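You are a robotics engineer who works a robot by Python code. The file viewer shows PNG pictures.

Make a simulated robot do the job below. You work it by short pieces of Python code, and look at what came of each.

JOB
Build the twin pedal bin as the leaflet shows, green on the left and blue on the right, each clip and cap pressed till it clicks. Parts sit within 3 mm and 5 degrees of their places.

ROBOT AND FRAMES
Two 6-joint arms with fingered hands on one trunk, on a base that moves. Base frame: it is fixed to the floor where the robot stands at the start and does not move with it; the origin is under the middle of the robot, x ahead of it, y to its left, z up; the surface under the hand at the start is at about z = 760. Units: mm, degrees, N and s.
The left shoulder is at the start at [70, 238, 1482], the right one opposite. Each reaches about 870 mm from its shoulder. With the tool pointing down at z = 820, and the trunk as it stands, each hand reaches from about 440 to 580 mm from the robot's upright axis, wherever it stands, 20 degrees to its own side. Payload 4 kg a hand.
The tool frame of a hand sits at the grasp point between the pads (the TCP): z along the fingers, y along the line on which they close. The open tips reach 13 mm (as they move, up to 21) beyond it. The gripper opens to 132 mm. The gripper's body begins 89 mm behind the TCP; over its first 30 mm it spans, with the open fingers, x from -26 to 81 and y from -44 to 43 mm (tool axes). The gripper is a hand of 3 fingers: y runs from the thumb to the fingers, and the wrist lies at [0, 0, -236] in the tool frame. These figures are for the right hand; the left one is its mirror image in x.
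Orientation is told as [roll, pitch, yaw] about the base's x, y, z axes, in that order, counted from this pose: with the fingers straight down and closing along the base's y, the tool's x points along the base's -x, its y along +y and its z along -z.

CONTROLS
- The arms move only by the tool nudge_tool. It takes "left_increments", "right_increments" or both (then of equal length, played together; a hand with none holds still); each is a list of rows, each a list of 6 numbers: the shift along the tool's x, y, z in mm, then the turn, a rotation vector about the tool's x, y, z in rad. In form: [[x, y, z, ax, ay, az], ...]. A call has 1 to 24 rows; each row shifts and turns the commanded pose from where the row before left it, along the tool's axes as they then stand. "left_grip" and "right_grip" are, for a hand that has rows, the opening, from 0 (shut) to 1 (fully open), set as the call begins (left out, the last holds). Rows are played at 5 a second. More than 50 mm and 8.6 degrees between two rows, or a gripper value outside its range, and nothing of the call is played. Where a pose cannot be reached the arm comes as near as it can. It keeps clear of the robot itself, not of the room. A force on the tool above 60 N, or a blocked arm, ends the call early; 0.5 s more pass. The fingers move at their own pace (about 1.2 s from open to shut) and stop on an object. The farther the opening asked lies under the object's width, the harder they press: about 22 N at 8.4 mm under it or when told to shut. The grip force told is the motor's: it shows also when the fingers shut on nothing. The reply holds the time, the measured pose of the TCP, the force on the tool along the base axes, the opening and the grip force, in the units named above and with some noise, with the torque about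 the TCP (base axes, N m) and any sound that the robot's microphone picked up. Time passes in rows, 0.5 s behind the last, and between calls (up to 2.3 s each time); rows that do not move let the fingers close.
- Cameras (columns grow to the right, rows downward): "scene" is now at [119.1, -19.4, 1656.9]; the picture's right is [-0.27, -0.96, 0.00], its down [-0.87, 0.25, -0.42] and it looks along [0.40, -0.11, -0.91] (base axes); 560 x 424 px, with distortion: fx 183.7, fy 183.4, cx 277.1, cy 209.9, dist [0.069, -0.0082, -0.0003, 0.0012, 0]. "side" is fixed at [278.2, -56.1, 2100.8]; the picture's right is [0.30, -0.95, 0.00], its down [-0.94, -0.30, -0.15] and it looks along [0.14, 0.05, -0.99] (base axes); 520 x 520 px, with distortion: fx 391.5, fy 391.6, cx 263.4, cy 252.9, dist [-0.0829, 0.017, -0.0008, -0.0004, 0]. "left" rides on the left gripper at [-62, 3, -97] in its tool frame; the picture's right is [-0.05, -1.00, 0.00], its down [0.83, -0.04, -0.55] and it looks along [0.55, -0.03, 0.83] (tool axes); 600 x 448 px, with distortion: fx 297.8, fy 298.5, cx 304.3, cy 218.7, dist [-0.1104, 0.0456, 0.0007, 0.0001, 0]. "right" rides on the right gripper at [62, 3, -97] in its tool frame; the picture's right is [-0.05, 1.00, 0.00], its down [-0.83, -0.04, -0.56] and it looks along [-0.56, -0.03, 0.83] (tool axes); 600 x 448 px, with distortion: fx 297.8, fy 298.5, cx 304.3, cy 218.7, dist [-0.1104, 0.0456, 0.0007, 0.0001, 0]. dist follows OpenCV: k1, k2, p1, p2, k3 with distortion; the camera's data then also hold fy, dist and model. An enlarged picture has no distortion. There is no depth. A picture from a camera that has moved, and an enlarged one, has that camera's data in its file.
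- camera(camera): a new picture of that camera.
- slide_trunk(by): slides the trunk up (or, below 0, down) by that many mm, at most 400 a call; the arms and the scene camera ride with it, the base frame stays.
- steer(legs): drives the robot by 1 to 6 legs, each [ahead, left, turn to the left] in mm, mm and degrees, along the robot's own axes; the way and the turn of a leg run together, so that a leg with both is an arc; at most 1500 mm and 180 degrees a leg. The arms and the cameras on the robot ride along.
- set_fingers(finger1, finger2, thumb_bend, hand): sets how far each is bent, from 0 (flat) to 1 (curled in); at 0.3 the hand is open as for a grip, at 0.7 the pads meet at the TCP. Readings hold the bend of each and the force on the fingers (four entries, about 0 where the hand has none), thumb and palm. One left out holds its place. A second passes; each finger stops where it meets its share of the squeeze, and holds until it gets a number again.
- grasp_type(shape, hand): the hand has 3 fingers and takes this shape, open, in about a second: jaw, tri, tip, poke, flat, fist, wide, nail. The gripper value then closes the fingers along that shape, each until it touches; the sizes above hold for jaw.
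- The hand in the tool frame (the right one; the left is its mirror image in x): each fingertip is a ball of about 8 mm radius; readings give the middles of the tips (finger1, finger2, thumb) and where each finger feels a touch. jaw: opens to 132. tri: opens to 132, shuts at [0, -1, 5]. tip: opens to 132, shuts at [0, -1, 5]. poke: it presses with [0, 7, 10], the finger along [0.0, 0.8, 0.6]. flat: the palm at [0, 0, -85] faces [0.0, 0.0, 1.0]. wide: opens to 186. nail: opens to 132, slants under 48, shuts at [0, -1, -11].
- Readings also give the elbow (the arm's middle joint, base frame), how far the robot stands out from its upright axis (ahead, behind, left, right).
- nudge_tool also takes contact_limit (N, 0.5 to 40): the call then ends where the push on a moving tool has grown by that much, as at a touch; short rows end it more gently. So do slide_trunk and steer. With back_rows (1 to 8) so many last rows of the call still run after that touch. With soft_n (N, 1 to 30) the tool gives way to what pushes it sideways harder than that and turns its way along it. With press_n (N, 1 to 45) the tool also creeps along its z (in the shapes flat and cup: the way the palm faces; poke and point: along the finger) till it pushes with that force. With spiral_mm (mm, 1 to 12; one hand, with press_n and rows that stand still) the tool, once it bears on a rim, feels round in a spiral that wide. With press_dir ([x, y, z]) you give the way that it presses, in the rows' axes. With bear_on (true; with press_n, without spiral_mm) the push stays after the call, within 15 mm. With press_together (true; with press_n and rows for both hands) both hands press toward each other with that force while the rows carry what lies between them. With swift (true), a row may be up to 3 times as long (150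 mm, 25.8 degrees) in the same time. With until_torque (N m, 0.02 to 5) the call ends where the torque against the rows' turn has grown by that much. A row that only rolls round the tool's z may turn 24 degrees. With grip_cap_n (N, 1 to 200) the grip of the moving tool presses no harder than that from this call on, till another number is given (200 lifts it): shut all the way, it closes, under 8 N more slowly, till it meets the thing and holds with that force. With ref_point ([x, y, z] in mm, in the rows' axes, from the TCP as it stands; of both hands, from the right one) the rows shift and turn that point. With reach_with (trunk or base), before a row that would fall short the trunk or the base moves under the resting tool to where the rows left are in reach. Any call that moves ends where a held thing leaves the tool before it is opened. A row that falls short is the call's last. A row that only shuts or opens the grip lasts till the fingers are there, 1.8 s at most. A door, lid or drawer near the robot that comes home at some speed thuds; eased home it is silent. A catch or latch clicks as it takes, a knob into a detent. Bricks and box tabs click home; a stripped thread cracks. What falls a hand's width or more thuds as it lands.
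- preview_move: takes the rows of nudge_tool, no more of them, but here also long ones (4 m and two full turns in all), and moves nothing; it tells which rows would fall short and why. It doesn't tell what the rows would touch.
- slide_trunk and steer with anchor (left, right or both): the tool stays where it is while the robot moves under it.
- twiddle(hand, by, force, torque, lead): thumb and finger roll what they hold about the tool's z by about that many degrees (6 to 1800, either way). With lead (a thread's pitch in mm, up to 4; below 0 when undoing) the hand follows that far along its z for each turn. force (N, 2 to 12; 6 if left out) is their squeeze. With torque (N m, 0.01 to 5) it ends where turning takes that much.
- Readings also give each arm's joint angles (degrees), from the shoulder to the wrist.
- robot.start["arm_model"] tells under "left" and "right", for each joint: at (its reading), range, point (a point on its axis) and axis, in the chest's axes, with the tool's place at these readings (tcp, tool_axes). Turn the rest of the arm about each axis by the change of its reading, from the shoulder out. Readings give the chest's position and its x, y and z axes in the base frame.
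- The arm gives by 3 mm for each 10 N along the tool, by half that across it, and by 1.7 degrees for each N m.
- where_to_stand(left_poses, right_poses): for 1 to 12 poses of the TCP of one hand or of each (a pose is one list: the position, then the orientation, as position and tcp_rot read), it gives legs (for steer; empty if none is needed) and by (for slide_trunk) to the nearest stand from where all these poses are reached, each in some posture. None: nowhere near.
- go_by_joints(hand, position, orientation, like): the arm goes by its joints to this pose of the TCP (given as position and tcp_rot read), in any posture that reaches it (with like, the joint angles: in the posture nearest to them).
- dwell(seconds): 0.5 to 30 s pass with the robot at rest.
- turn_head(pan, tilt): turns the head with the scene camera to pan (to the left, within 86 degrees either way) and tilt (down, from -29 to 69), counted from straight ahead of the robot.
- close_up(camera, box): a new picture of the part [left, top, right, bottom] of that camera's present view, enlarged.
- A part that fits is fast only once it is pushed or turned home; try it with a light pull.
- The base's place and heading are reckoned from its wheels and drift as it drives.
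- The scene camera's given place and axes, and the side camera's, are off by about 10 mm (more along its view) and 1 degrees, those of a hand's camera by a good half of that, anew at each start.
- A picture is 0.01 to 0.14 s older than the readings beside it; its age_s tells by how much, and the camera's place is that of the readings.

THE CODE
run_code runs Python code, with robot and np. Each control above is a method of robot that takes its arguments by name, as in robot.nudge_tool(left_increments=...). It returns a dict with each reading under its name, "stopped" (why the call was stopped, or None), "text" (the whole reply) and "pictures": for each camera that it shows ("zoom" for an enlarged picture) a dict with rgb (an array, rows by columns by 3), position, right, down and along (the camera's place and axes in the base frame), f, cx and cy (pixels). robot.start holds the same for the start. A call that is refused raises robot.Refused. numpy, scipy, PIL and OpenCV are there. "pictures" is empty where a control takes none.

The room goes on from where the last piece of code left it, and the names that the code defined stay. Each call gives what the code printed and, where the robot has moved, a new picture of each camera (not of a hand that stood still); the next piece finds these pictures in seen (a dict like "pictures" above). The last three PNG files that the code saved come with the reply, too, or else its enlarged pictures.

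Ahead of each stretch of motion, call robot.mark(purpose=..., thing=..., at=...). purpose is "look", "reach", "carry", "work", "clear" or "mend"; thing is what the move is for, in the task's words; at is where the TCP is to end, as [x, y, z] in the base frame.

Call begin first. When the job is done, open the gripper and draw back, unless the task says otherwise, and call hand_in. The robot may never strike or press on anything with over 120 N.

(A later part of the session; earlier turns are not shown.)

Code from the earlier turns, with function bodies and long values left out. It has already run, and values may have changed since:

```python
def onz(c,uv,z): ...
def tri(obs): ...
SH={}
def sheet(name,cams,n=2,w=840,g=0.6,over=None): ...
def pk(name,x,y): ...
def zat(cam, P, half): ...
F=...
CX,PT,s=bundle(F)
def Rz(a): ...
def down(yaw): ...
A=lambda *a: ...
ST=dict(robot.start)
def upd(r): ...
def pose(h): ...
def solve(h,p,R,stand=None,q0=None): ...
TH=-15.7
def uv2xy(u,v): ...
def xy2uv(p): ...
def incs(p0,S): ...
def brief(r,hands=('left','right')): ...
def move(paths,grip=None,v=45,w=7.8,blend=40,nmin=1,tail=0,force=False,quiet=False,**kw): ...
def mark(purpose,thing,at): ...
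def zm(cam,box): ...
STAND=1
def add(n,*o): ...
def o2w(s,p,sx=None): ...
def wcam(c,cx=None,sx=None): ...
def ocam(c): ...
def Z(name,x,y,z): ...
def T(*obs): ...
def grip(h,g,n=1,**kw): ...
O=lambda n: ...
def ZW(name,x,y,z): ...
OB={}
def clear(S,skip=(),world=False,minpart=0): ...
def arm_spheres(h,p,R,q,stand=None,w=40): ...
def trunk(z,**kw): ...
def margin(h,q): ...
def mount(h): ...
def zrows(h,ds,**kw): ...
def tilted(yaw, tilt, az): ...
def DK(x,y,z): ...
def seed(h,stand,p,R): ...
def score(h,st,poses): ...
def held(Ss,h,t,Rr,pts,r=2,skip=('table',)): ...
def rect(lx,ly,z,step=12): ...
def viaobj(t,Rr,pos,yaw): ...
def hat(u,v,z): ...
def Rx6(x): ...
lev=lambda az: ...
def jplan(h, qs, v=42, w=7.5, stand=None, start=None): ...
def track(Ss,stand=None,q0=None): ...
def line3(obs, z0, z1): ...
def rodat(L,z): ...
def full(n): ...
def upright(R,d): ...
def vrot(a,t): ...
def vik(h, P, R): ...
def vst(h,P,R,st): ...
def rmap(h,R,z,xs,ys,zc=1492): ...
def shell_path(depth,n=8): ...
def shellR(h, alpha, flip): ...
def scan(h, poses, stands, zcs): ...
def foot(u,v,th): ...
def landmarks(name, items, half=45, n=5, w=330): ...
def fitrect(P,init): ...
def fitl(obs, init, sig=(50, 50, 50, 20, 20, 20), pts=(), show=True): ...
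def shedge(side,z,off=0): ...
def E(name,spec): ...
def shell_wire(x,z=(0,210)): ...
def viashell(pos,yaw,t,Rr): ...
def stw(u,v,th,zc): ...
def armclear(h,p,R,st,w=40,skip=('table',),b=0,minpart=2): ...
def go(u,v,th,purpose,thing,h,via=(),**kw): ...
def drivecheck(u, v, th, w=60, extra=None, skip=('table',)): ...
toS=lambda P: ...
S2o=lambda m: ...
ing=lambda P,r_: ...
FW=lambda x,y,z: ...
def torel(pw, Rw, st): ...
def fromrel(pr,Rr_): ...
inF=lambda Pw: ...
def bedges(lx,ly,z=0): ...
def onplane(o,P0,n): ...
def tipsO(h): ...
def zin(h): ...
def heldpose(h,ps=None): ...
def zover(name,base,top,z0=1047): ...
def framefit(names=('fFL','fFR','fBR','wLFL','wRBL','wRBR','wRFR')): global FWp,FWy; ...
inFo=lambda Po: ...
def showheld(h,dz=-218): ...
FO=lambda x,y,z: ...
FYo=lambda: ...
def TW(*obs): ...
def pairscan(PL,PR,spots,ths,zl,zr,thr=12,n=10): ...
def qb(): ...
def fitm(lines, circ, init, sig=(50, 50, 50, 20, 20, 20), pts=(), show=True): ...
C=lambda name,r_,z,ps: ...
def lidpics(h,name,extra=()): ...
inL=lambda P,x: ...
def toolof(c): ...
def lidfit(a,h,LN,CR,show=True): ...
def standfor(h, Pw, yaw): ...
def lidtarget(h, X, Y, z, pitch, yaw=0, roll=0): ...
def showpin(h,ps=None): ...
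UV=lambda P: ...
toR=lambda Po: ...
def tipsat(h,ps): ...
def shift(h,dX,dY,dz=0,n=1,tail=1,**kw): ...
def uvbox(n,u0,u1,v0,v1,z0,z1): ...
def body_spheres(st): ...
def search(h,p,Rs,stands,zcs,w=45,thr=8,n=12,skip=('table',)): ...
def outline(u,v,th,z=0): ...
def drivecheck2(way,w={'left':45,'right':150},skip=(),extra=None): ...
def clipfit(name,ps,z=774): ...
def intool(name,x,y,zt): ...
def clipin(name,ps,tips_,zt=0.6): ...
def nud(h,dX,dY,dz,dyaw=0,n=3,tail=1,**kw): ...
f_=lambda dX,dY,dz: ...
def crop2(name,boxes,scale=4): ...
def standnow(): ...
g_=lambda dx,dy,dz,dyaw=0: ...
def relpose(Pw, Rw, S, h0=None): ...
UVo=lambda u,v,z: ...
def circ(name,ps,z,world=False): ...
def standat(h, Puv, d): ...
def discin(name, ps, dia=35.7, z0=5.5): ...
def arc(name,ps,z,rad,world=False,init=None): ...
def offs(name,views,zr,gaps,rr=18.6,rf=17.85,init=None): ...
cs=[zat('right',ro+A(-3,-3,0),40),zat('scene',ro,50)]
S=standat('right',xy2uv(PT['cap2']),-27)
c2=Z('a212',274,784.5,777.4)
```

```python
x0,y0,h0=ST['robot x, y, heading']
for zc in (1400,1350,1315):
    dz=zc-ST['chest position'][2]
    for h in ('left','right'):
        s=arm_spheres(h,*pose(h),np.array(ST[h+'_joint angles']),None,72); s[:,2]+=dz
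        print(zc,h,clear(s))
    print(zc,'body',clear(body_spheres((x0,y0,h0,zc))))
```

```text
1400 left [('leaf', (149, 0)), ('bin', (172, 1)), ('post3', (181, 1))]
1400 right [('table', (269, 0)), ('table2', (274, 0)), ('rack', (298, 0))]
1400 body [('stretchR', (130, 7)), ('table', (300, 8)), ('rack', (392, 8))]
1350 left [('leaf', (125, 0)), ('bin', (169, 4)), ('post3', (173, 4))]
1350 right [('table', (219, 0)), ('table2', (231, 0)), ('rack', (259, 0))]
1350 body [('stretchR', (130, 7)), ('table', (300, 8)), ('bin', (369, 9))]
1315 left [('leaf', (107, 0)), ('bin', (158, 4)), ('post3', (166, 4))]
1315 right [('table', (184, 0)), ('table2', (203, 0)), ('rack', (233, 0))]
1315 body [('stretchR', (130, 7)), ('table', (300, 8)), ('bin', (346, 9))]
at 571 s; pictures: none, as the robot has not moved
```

```python
cs_=seen['scene'] if 'scene' in seen else None
c=full('scene'); cr=full('right')
b1=onz(ocam(c),A(380,165),760); b2=onz(ocam(cr),A(52,160),760)
print(b1,b2, xy2uv(o2w(STAND,b1)), xy2uv(o2w(STAND,b2)))
for z in (1000,1100,1200): t=onz(ocam(c),A(440,58),z); print(z,t,xy2uv(o2w(STAND,t)))
s=arm_spheres('right',*pose('right'),np.array(ST['right_joint angles']),None,72)
print(np.round([np.r_[xy2uv(o2w(STAND,x[:3])),x[2],x[3],x[4]] for x in s[::3]]))
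```

```text
[  440.4 -1061.3   760. ] [ 442.9 -989.   760. ] [ 523.5 -982.5] [ 516.2 -910.5]
1000 [  782.9 -1603.8  1000. ] [  935.8 -1474.2]
1100 [  679.9 -1394.8  1100. ] [  805.7 -1280.8]
1200 [  576.9 -1185.7  1200. ] [  675.5 -1087.5]
[[ 561. -412. 1130.    8.    0.]
 [ 563. -407. 1153.   10.    1.]
 [ 565. -401. 1184.   12.    1.]
 [ 556. -424. 1231.   12.    1.]
 [ 585. -416. 1146.   10.    1.]
 [ 587. -411. 1174.   12.    1.]
 [ 582. -425. 1215.   12.    1.]
 [ 542. -501. 1139.   10.    1.]
 [ 540. -507. 1164.   12.    1.]
 [ 542. -502. 1200.   12.    1.]
 [ 552. -473. 1250.   28.    2.]
 [ 557. -457. 1268.   28.    2.]
 [ 498. -434. 1235.   19.    2.]
 [ 519. -441. 1263.   18.    2.]
 [ 559. -441. 1372.   38.    3.]
 [ 520. -453. 1359.   41.    4.]
 [ 433. -443. 1331.   28.    4.]
 [ 319. -430. 1294.   50.    4.]
 [ 182. -409. 1348.   45.    5.]]
at 571 s; pictures: none, as the robot has not moved
```

```python
c2=A(550.4,-552.4,777.5)
mark('reach','far white cap',c2)
trunk(1336)
p,R=pose('right'); R=down(-27)
W={'right':[(A(c2[0],c2[1],860),R),(A(c2[0],c2[1],799),R)]}
r=move(W,v=40)
cs=[zat('right',c2,60),zat('scene',c2,60)]
sheet('a',cs,2,840,0.8);SH['a213']=SH['a']
```

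```text
chest [-19.8, -146.1, 1336.8] None
right rows 7 margins [9, 15, 21, 19, 1, -10, -14] dq 18 q [ 53.   4.   0.  19.   3. -72. -79.]
Traceback (most recent call last):
  File "code397", line 6, in <module>
    r=move(W,v=40)
  File "code13", line 74, in move
    if not force: raise RuntimeError('out of reach in my model')
                  ^^^^^^^^^^^^^^^^^^^^^^^^^^^^^^^^^^^^^^^^^^^^^^
RuntimeError: out of reach in my model
at 573 s; pictures: scene, right, left, side
```

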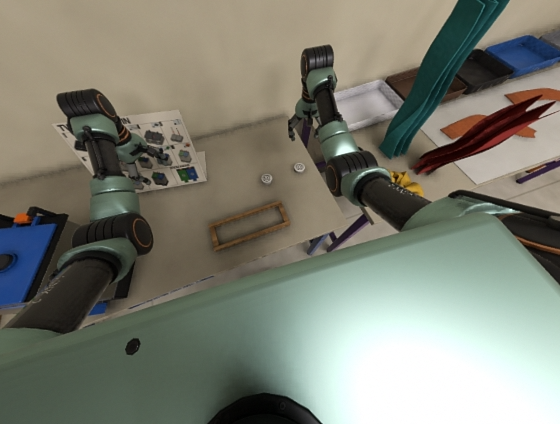

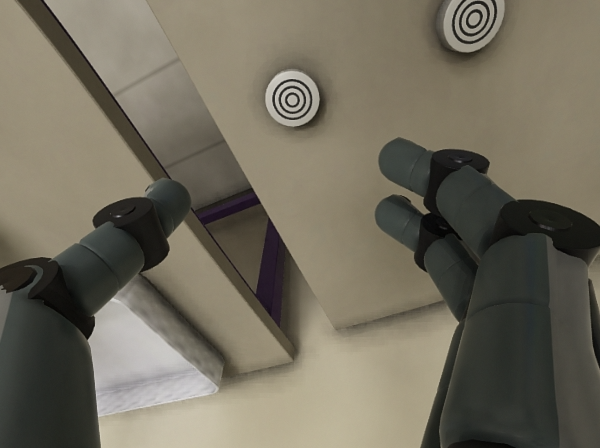

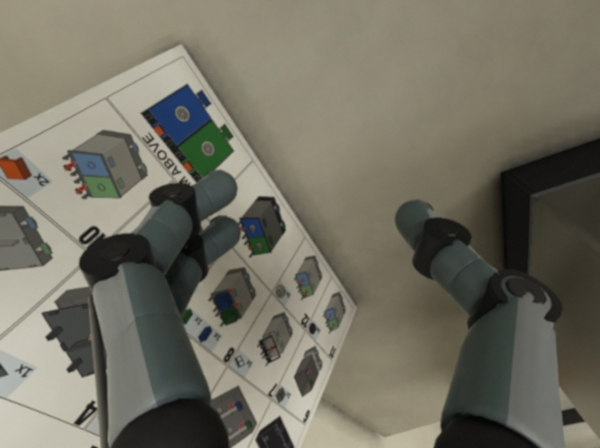

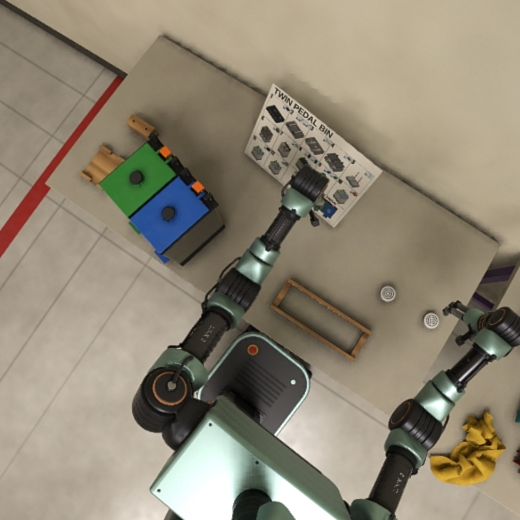

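```python
print([ (k,v) for k,v in ST.items() if 'trunk' in k or 'chest' in k])
R=down(-27); q=np.array(ST['right_joint angles'])
for z in (900,880,860,850,840,830,820):
    q,e=solve('right',A(c2[0],c2[1],z),R,None,q); print(z,z-ST['chest position'][2],round(e,1),round(margin('right',q),1),np.round(q))
p,R0=pose('right')
for z in (850,799,777):
    print(z,robot.preview_move(right_increments=incs(pose('right'),[(A(c2[0],c2[1],z),R)]))['text'][:600])
```

```text
[('trunk travel left (down, up)', [-783.0, 157.0]), ('chest position', [-19.8, -146.1, 1336.8]), ('chest axes', [[0.979, -0.204, -0.0033], [0.204, 0.979, -0.0001], [0.0033, -0.0006, 1.0]])]
900 -436.79999999999995 0.0 21.8 [ 49.   5.   0.  45.   3. -93. -78.]
880 -456.79999999999995 0.0 22.0 [ 49.   4.   0.  40.   3. -89. -78.]
860 -476.79999999999995 0.0 16.2 [ 50.   4.   0.  34.   3. -85. -78.]
850 -486.79999999999995 0.0 12.4 [ 51.   4.   0.  30.   3. -82. -78.]
840 -496.79999999999995 0.0 7.6 [ 53.   4.   0.  26.   3. -79. -79.]
830 -506.79999999999995 0.0 -0.4 [ 56.   4.   0.  18.   2. -74. -79.]
820 -516.8 11.4 -5.3 [ 58.   4.   0.  13.   2. -70. -79.]
850 every row is in reach
right fingertips at the last pose, as now bent (base frame): [[540.0, -504.0, 844.0], [564.0, -504.0, 844.0], [552.0, -593.0, 844.0]]
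799 right hand would fall short: row 1 (row 1: the arm is stretched; short by 25.0 mm and 4.0 degrees; the last pose is in reach with the trunk moved by -50.0 mm; with reach_with the robot looks for a place from which the rows are in reach)
right fingertips at the last pose, as now bent (base frame): [[540.0, -504.0, 793.0], [564.0, -504.0, 793.0], [552.0, -593.0, 793.0]]
777 right hand would fall short: row 1 (row 1: the arm is stretched; short by 45.0 mm and 5.0 degrees; the last pose is in reach with the trunk moved by -50.0 mm; with reach_with the robot looks for a place from which the rows are in reach)
right fingertips at the last pose, as now bent (base frame): [[540.0, -504.0, 771.0], [564.0, -504.0, 771.0], [552.0, -593.0, 771.0]]
at 573 s; pictures: scene, side
```

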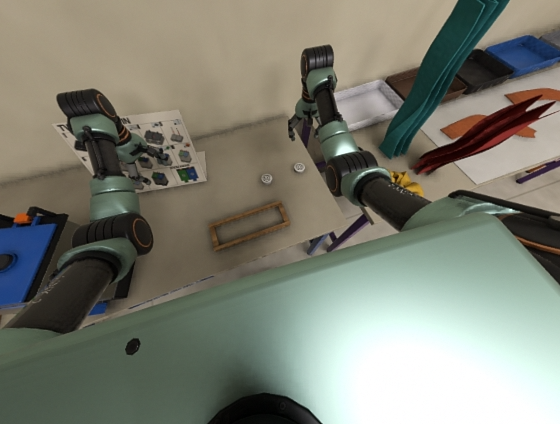

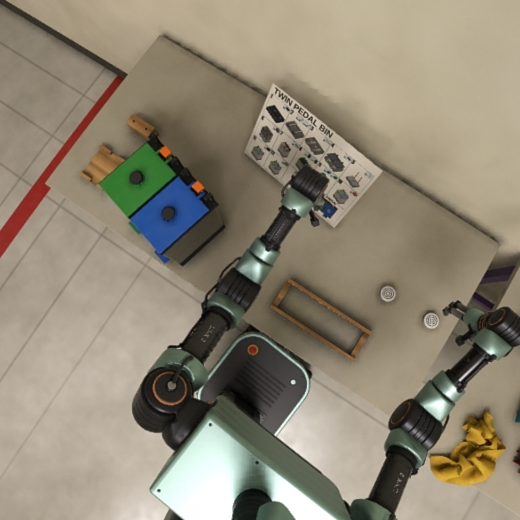

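```python
for zc in (1270,1250,1237):
    dz=zc-ST['chest position'][2]
    s=arm_spheres('left',*pose('left'),np.array(ST['left_joint angles']),None,72); s[:,2]+=dz
    print(zc,clear(s),'body',clear(body_spheres((x0,y0,h0,zc))))
```

```text
1270 [('leaf', (95, 0)), ('table', (132, 0)), ('bin', (152, 4))] body [('stretchR', (130, 7)), ('table', (300, 8)), ('bin', (320, 9))]
1250 [('leaf', (85, 0)), ('table', (112, 0)), ('bin', (151, 4))] body [('stretchR', (130, 7)), ('table', (300, 8)), ('bin', (310, 9))]
1237 [('leaf', (78, 0)), ('table', (99, 0)), ('bin', (151, 4))] body [('stretchR', (130, 7)), ('table', (300, 8)), ('bin', (303, 9))]
at 573 s; pictures: none, as the robot has not moved
```

```python
trunk(1268)
R=down(-27)
W={'right':[(A(c2[0],c2[1],850),R),(A(c2[0],c2[1],800),R)]}
r=move(W,v=35)
cs=[zat('right',c2,60),zat('scene',c2,60)]
sheet('a',cs,2,840,0.8);SH['a213']=SH['a']
```

```text
chest [-21.4, -146.9, 1268.2] None
t=575.9 stop=None
 right p=[552.3, -548.0, 798.9] rpy=[0.1, 0.2, -26.9] F=[-0.5, 0.0, 0.3] M=[0.0, -0.04, 0.01] w=71.0 gf=0.1 ff=[0.0, 0.0, 0.0, 0.1, 0.0, 0.0] q=[49, 4, 0, 39, 2, -88, -78]
 NOTE right joints allow a turn about the tool's z of: [250.0, -90.0]
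at 576 s; pictures: scene, right, left, side, a.png
```

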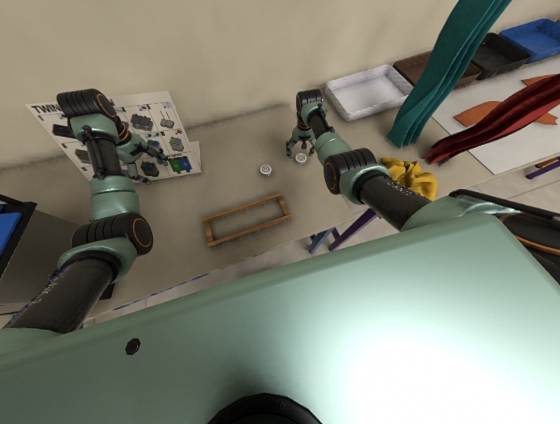

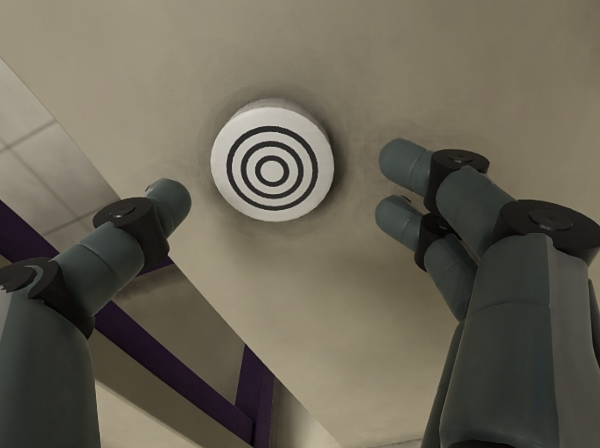

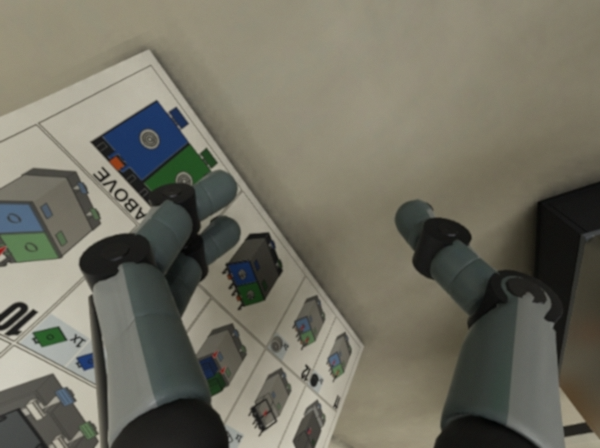

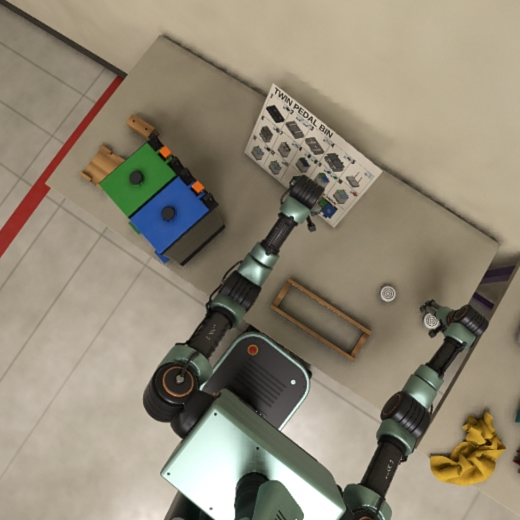

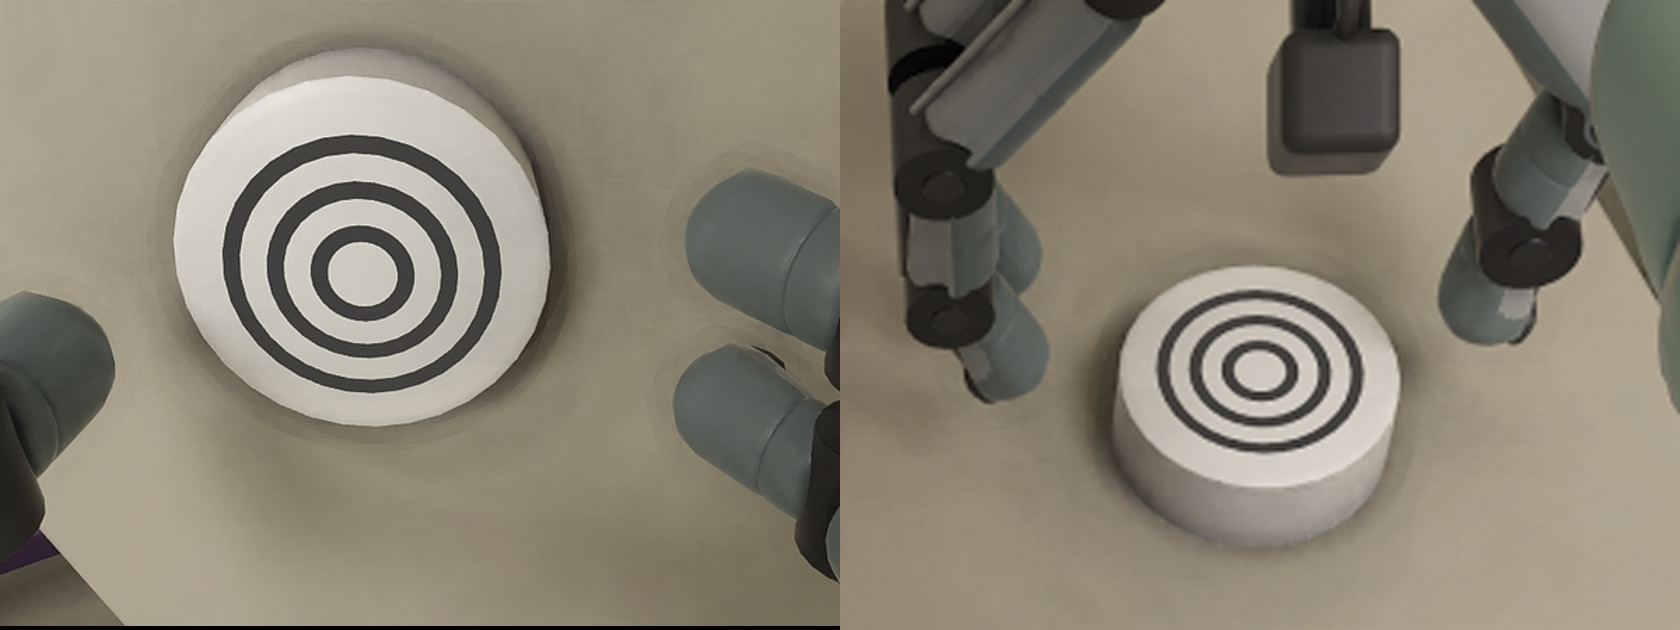

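```python
print(T(('a213',362.5,273),('a213',1260.5,370.5)))
rim=[(175,240),(200,152),(265,93),(345,75),(430,92),(505,148),(550,260),(520,360),(450,412),(380,426),(290,407),(205,335)]
for zz in (776,777.5,779,781): circ('a213',rim,zz); print(Z('a213',362.5,273,zz),Z('a213',1260.5,370.5,zz))
bot=[(1114,440),(1150,510),(1200,537),(1255,546),(1310,535),(1360,503)]
circ('a213',bot,760); circ('a213',[(1120,365),(1150,305),(1255,265),(1350,295),(1400,380),(1360,457),(1265,487),(1160,452)],777.5)
circ('a213',[(260,78),(300,58),(360,47),(420,57),(470,85)],760)
```

```text
(array([ 548.5, -550.9,  778.4]), [0.00201846213853528, 0.002018462138605691])
circle [ 549.1 -551.3] dia 52.6 res [-0.1  0.2  0.3  0.1 -0.1 -0.4 -0.2  0.4  0.2  0.  -0.2 -0.3]
[ 549.3 -551.7  776. ] [ 550.1 -552.2  776. ]
circle [ 548.6 -550.8] dia 51.9 res [-0.1  0.1  0.3  0.1 -0.1 -0.4 -0.2  0.4  0.2  0.  -0.2 -0.3]
[ 548.8 -551.2  777.5] [ 549.1 -551.4  777.5]
circle [ 548.1 -550.3] dia 51.2 res [-0.1  0.1  0.3  0.1 -0.1 -0.4 -0.2  0.4  0.2  0.  -0.2 -0.2]
[ 548.3 -550.7  779. ] [ 548.  -550.6  779. ]
circle [ 547.5 -549.7] dia 50.3 res [-0.1  0.1  0.3  0.1 -0.1 -0.4 -0.2  0.4  0.2  0.  -0.2 -0.2]
[ 547.6 -550.1  781. ] [ 546.7 -549.5  781. ]
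circle [ 548.3 -550.3] dia 50.7 res [-0.1  0.2 -0.   0.  -0.2  0.1]
circle [ 548.2 -550.7] dia 52.0 res [-0.1 -0.2  0.2  0.  -0.  -0.1 -0.   0.2]
circle [ 548.7 -551.7] dia 52.7 res [ 0.1 -0.1  0.   0.1 -0. ]
at 576 s; pictures: none, as the robot has not moved
```

```python
c2=A(548.5,-550.8,777.6)
r=move({'right':[(A(c2[0],c2[1],790),R)]},v=6,nmin=3,tail=1)
r=upd(robot.slide_trunk(by=float(777.6-pose('right')[0][2]),contact_limit=4)); brief(r,['right'])
cs=[zat('right',c2,60),zat('scene',c2,60)]
sheet('a',cs,2,840,0.8);SH['a214']=SH['a']
```

```text
t=577.0 stop=None
 right p=[550.7, -553.1, 789.1] rpy=[0.1, 0.2, -26.9] F=[-0.5, 0.0, 0.1] M=[0.04, 0.01, -0.02] w=71.0 gf=0.0 ff=[0.1, 0.0, 0.1, 0.1, 0.1, 0.1] q=[49, 4, 0, 36, 3, -86, -78]
 NOTE right joints allow a turn about the tool's z of: [250.0, -90.0]
t=578.4 stop=None
 right p=[551.1, -551.5, 777.8] rpy=[0.1, 0.2, -26.9] F=[-0.7, -1.0, -1.0] M=[0.01, 0.01, 0.0] w=71.0 gf=0.1 ff=[0.0, 0.0, 0.0, 0.1, 0.0, 0.1] q=[49, 4, 0, 36, 3, -85, -78]
at 578 s; pictures: scene, right, left, side, a.png
```

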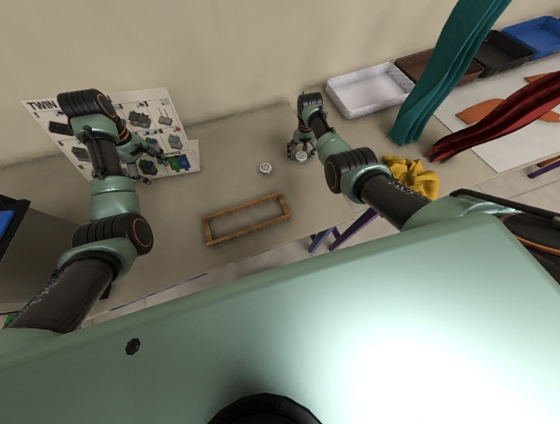

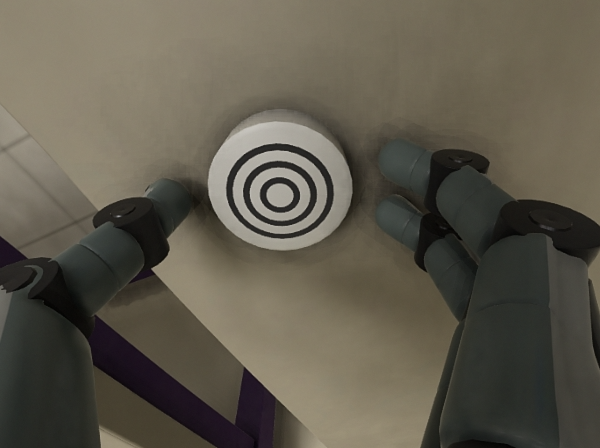

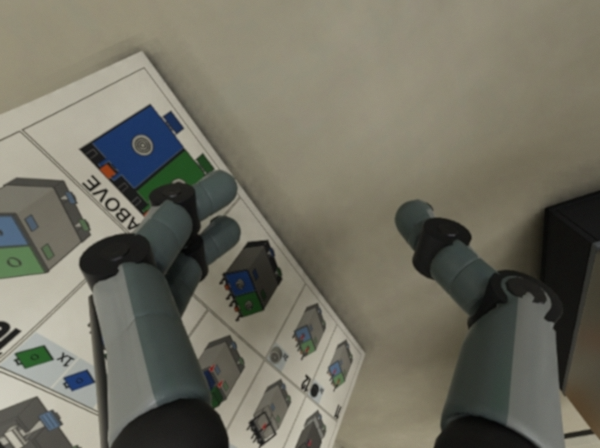

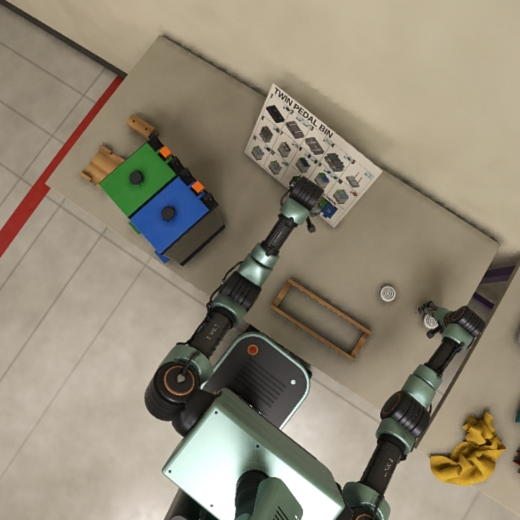

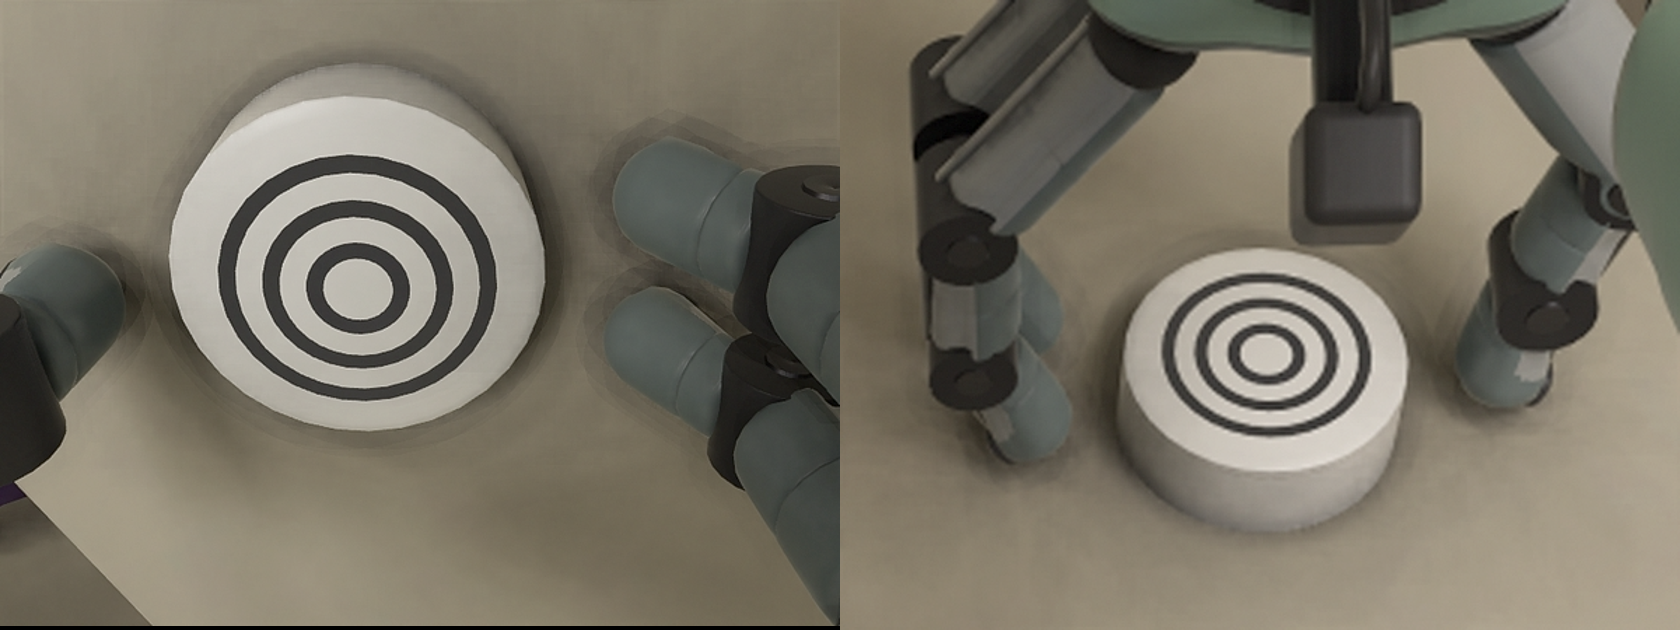

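```python
p,R=pose('right'); d=R.T@A(c2[0]-p[0],c2[1]-p[1],0)*0.8
r=upd(robot.nudge_tool(right_increments=[[float(d[0]/2),float(d[1]/2),0.,0.,0.,0.]]*2)); brief(r,['right'])
r=grip('right',0,2,grip_cap_n=20)
cs=[zat('right',c2,60),zat('scene',c2,60)]
sheet('a',cs,2,840,0.8);SH['a215']=SH['a']
```

```text
t=579.2 stop=None
 right p=[549.2, -552.8, 776.8] rpy=[0.1, 0.1, -26.9] F=[0.1, 0.6, 0.4] M=[0.01, -0.01, -0.02] w=71.0 gf=0.0 ff=[0.0, 0.1, 0.1, 0.0, 0.1, 0.0] q=[49, 4, 0, 38, 3, -86, -78]
 NOTE right joints allow a turn about the tool's z of: [250.0, -90.0]
t=580.9 stop=None
 right p=[549.2, -552.8, 776.7] rpy=[0.1, 0.1, -26.9] F=[0.7, -0.2, -0.8] M=[-0.03, 0.0, -0.04] w=44.8 gf=20.2 ff=[9.1, 8.9, 0.1, 0.1, 17.8, 0.0] q=[49, 4, 0, 38, 3, -86, -78]
 NOTE left_mean force: [0.1, -0.06, 0.02] | right_mean force: [-0.19, 0.16, -0.07] | right_touch: [[9.4, 27.3, 3.6], [-8.8, 24.6, 3.7], [0.8, -24.0, 2.5]] | right joints allow a turn about the tool's z of: [250.0, -90.0]
  tips [[11.3, 31.4, 5.3], [-12.3, 29.8, 5.3], [0.6, -29.0, 3.0]] bend [0.56, 0.57, 0.57]
at 581 s; pictures: scene, right, side, a.png
```

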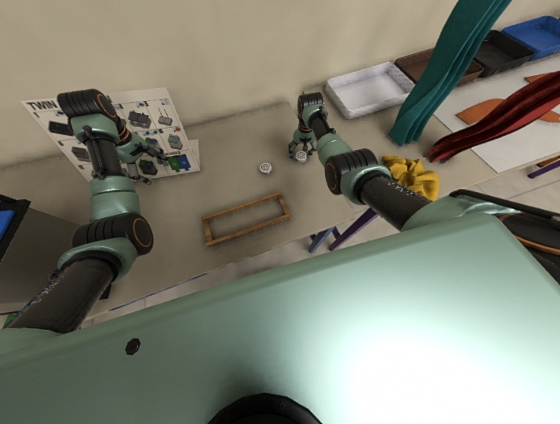

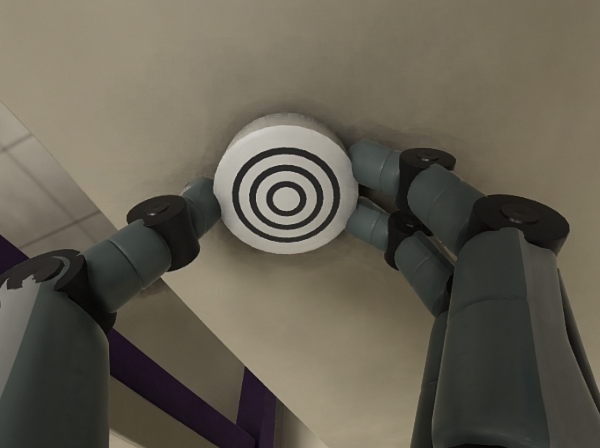

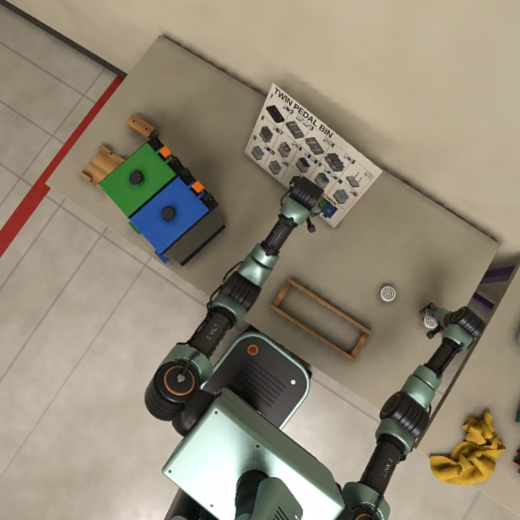

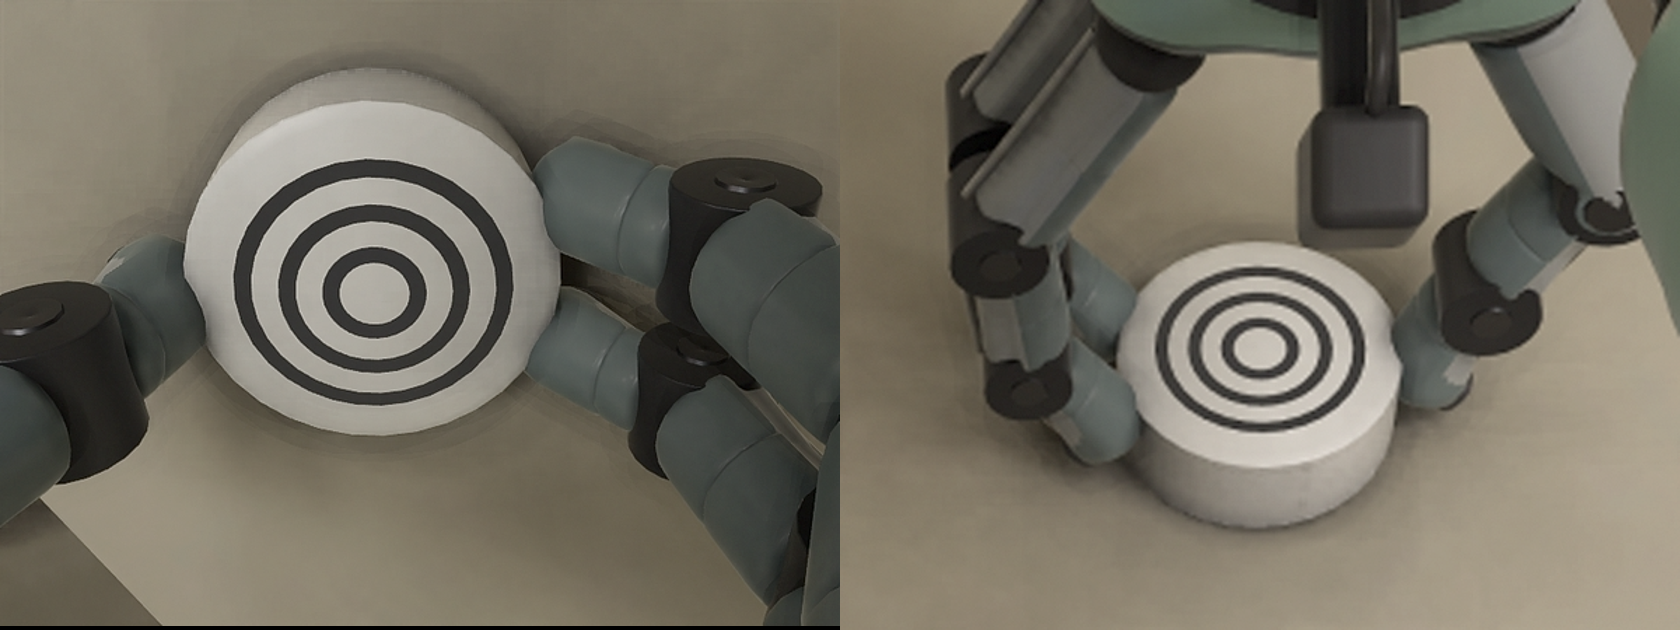

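```python
p,R=pose('right'); zc=ST['chest position'][2]
tgt=A(p[0],p[1],zc-362)
mark('carry','far white cap to the blue lid',tgt)
r=move({'right':[(p+A(0,0,12),R),(tgt,R)]},v=28)
cs=[zm('side',[400,380,520,500]),zm('scene',[360,130,470,213]),zat('right',pose('right')[0],60)]
sheet('a',cs,3,560,0.8);SH['a216']=SH['a']
```

```text
t=582.8 stop=None
 right p=[549.2, -550.9, 897.9] rpy=[0.1, 0.1, -26.9] F=[0.1, 0.4, 0.1] M=[0.0, -0.01, -0.02] w=44.3 gf=19.6 ff=[9.8, 9.2, 0.1, 0.1, 18.6, 0.0] q=[49, 5, 0, 58, 3, -107, -78]
 NOTE right_touch: [[9.2, 26.3, 3.9], [-8.9, 25.1, 4.2], [-0.1, -24.3, 2.6]] | right joints allow a turn about the tool's z of: [250.0, -90.0]
at 583 s; pictures: scene, right, side, a.png
```

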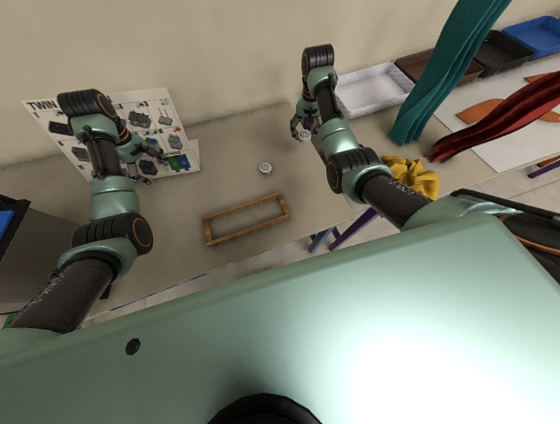

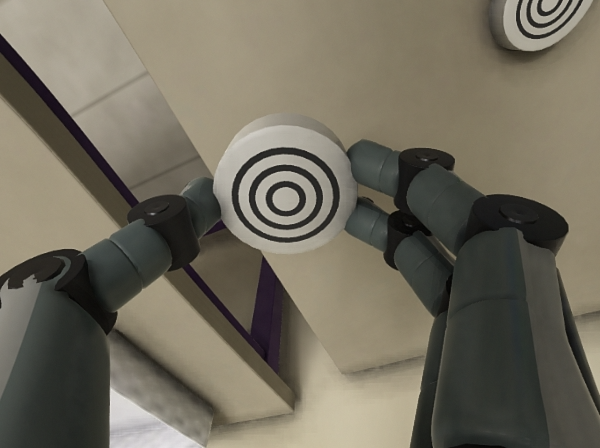

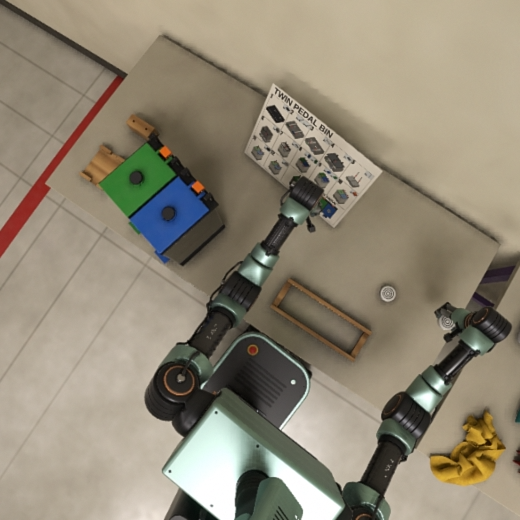

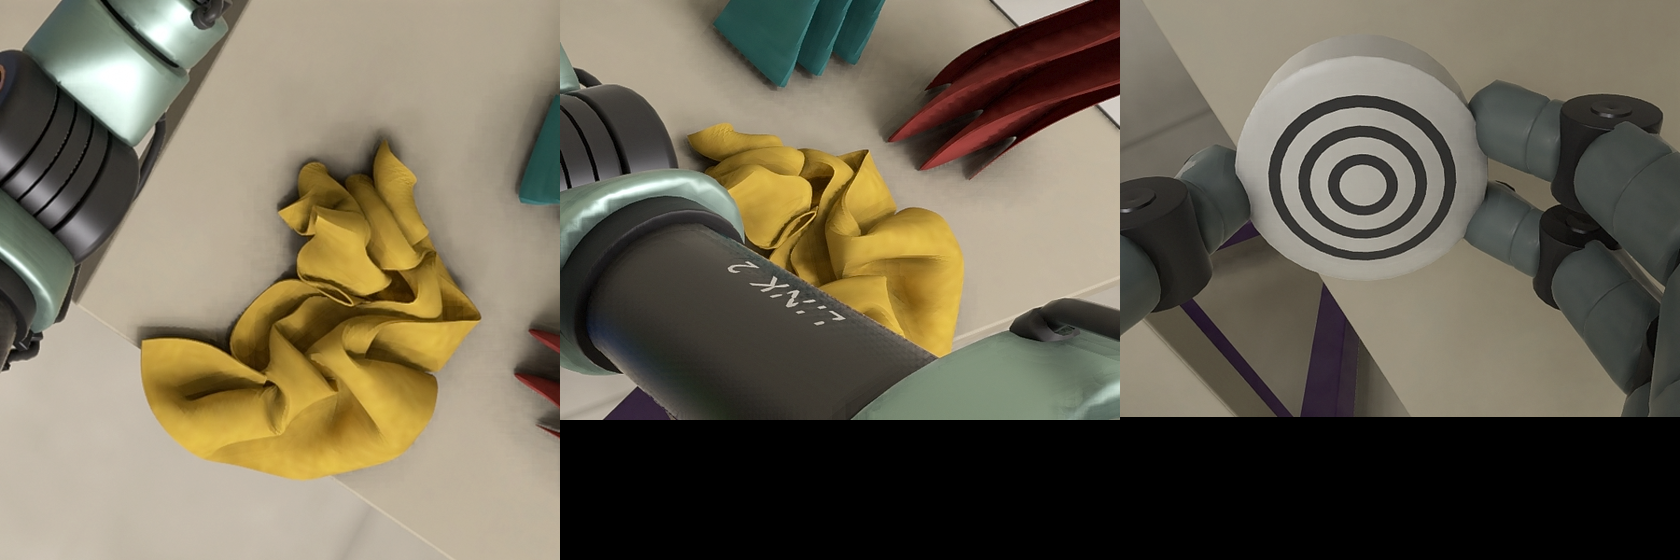

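```python
def TW(*obs): return tri([(wcam(pk(*o)[0]),pk(*o)[1]) for o in obs])
for a_,b_ in [((480,320),(868,150)),((328,290),(797,228)),((385,138),(725,123)),((275,430),(885,275)),((312,207),(735,170))]:
    P,e=TW(('a216',*a_),('a216',*b_)); print(np.round(xy2uv(P)),round(P[2]),np.round(e,1))
for px in [(141,341),(300,480),(480,320),(385,138),(278,210)]: print(np.round(xy2uv(ZW('a216',*px,800))))
print(ST['chest position'],pose('left')[0])
for d in (-30,-25,-20):
    S=standat('left',xy2uv(PT['cap1']),d); print(d,np.round(S,1),'right hand at',np.round(A(S[0],S[1])+700*A(np.cos(np.radians(S[2]-23.2)),np.sin(np.radians(S[2]-23.2)))))
    drivecheck2([S],w={'left':72,'right':60})
```

```text
[ 340. -868.] 826 [0.4 0.4]
[ 295. -763.] 831 [1.8 1.8]
[ 405. -756.] 832 [13.8 13.8]
[ 203. -709.] 928 [8. 8.]
[ 334. -698.] 881 [5.4 5.4]
[ 186. -683.]
[ 169. -829.]
[ 342. -885.]
[ 416. -763.]
[ 325. -721.]
[-20.8, -146.8, 1257.8] [648.3   7.2 892. ]
-30 [-40.6  55.5 -54.8] right hand at [ 104. -629.]
drive clearance [(('left', 'leaf'), (63, 0, 0, 0.21)), (('right', 'table2'), (93, 0, 0, 0.74)), (('left', 'table'), (118, 0, 0, 0.0)), (('right', 'table'), (124, 0, 0, 0.0)), (('body', 'stretchR'), (130, 7, 0, 0.0)), (('left', 'rack'), (143, 0, 0, 1.0)), (('left', 'bin'), (152, 4, 0, 0.0))]
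-25 [-68.5   2.  -49.8] right hand at [ 136. -668.]
drive clearance [(('left', 'leaf'), (65, 0, 0, 0.21)), (('right', 'table2'), (93, 0, 0, 0.58)), (('left', 'table'), (118, 0, 0, 0.0)), (('right', 'table'), (124, 0, 0, 0.0)), (('body', 'stretchR'), (130, 7, 0, 0.0)), (('left', 'rack'), (145, 0, 0, 1.0)), (('left', 'bin'), (152, 4, 0, 0.0))]
-20 [-91.6 -53.8 -44.8] right hand at [ 170. -703.]
drive clearance [(('left', 'leaf'), (67, 0, 0, 0.21)), (('right', 'table2'), (93, 0, 0, 0.53)), (('left', 'table'), (118, 0, 0, 0.0)), (('right', 'table'), (124, 0, 0, 0.0)), (('body', 'stretchR'), (130, 7, 0, 0.0)), (('left', 'rack'), (148, 0, 0, 1.0)), (('left', 'bin'), (152, 4, 0, 0.0))]
at 583 s; pictures: none, as the robot has not moved
```

```python
print(OB['table2'])
OB['cloth']=(np.r_[uv2xy(292,-787),845],A(128,105,85),Rz(TH))
for d in (-30,-35,-40):
    S=standat('left',xy2uv(PT['cap1']),d); print(d,np.round(S,1))
    drivecheck2([S],w={'left':72,'right':60})
S=standat('left',xy2uv(PT['cap1']),-36)
drivecheck2([(-75,20,-25),S],w={'left':72,'right':60})
```

```text
(array([  231.7, -1245.2,   760. ]), array([390., 500.,  31.]), array([[ 1. ,  0.3,  0. ],
       [-0.3,  1. , -0. ],
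       [-0. ,  0. ,  1. ]]))
-30 [-40.6  55.5 -54.8]
drive clearance [(('right', 'cloth'), (22, 1, 0, 0.95)), (('left', 'leaf'), (63, 0, 0, 0.21)), (('right', 'table2'), (93, 0, 0, 0.74)), (('left', 'table'), (118, 0, 0, 0.0)), (('right', 'table'), (124, 0, 0, 0.0)), (('body', 'stretchR'), (130, 7, 0, 0.0)), (('left', 'rack'), (143, 0, 0, 1.0))]
-35 [ -8.2 106.4 -59.8]
drive clearance [(('right', 'cloth'), (53, 1, 0, 0.84)), (('left', 'leaf'), (60, 0, 0, 0.26)), (('right', 'table2'), (95, 0, 0, 0.79)), (('left', 'table'), (118, 0, 0, 0.0)), (('right', 'table'), (124, 0, 0, 0.0)), (('body', 'stretchR'), (130, 7, 0, 0.0)), (('left', 'rack'), (140, 0, 0, 1.0))]
-40 [ 28.5 154.3 -64.8]
drive clearance [(('left', 'leaf'), (58, 0, 0, 0.26)), (('right', 'cloth'), (79, 1, 0, 0.74)), (('right', 'table2'), (103, 0, 0, 0.68)), (('left', 'table'), (118, 0, 0, 0.0)), (('right', 'table'), (124, 0, 0, 0.0)), (('body', 'table'), (127, 8, 0, 1.0)), (('body', 'stretchR'), (130, 7, 0, 0.0))]
drive clearance [(('left', 'leaf'), (63, 0, 0, 0.95)), (('right', 'cloth'), (68, 1, 1, 0.89)), (('right', 'table2'), (100, 0, 1, 0.79)), (('left', 'bin'), (117, 5, 0, 1.0)), (('left', 'table'), (118, 0, 0, 0.0)), (('right', 'table'), (124, 0, 0, 0.0)), (('body', 'stretchR'), (130, 7, 0, 0.0))]
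at 583 s; pictures: none, as the robot has not moved
```

```python
S=standat('left',xy2uv(PT['cap1']),-37); print(S)
drivecheck2([S],w={'left':72,'right':60})
r=go(*S,'reach','near white cap','left')
landmarks('a217',[('scene','cap1'),('scene','leafTL'),('scene','leafTR'),('scene','leafBR'),('scene','leafb'),('scene','leafg'),('left','cap1'),('left','leafBR')],n=4,w=400)
```

```text
(5.992347596496188, 125.96742141796716, -61.8361943737548)
drive clearance [(('left', 'leaf'), (60, 0, 0, 0.21)), (('right', 'cloth'), (64, 1, 0, 0.79)), (('right', 'table2'), (98, 0, 0, 0.74)), (('left', 'table'), (118, 0, 0, 0.0)), (('right', 'table'), (124, 0, 0, 0.0)), (('body', 'stretchR'), (130, 7, 0, 0.0)), (('left', 'rack'), (139, 0, 0, 1.0))]
legs [[-92.9, 271.9, -57.8]] -> [74.3, 109.6, -68.4]
t=586.1 stop=None
 left p=[575.3, -367.2, 891.1] rpy=[0.1, 0.1, 167.2] F=[-0.3, -0.2, -0.1] M=[0.01, 0.01, 0.02] w=69.5 gf=0.1 ff=[0.1, 0.0, 0.0, 0.1, 0.0, 0.0] q=[45, 6, 0, 65, 4, -109, -37]
 right p=[55.0, -591.9, 899.0] rpy=[0.1, -0.1, -83.4] F=[0.1, 0.4, -0.6] M=[0.0, -0.01, 0.0] w=44.2 gf=19.6 ff=[9.7, 9.2, 0.0, 0.1, 18.4, 0.0] q=[49, 5, 0, 59, 3, -108, -78]
 NOTE right_touch: [[9.0, 26.0, 3.9], [-9.2, 25.4, 4.7], [-0.2, -24.2, 3.3]]
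stand uv [  3.5 128.6] -60.681562831135196
out of view scene leafTL
out of view scene leafTR
at 586 s; pictures: scene, right, left, side, a.png
```

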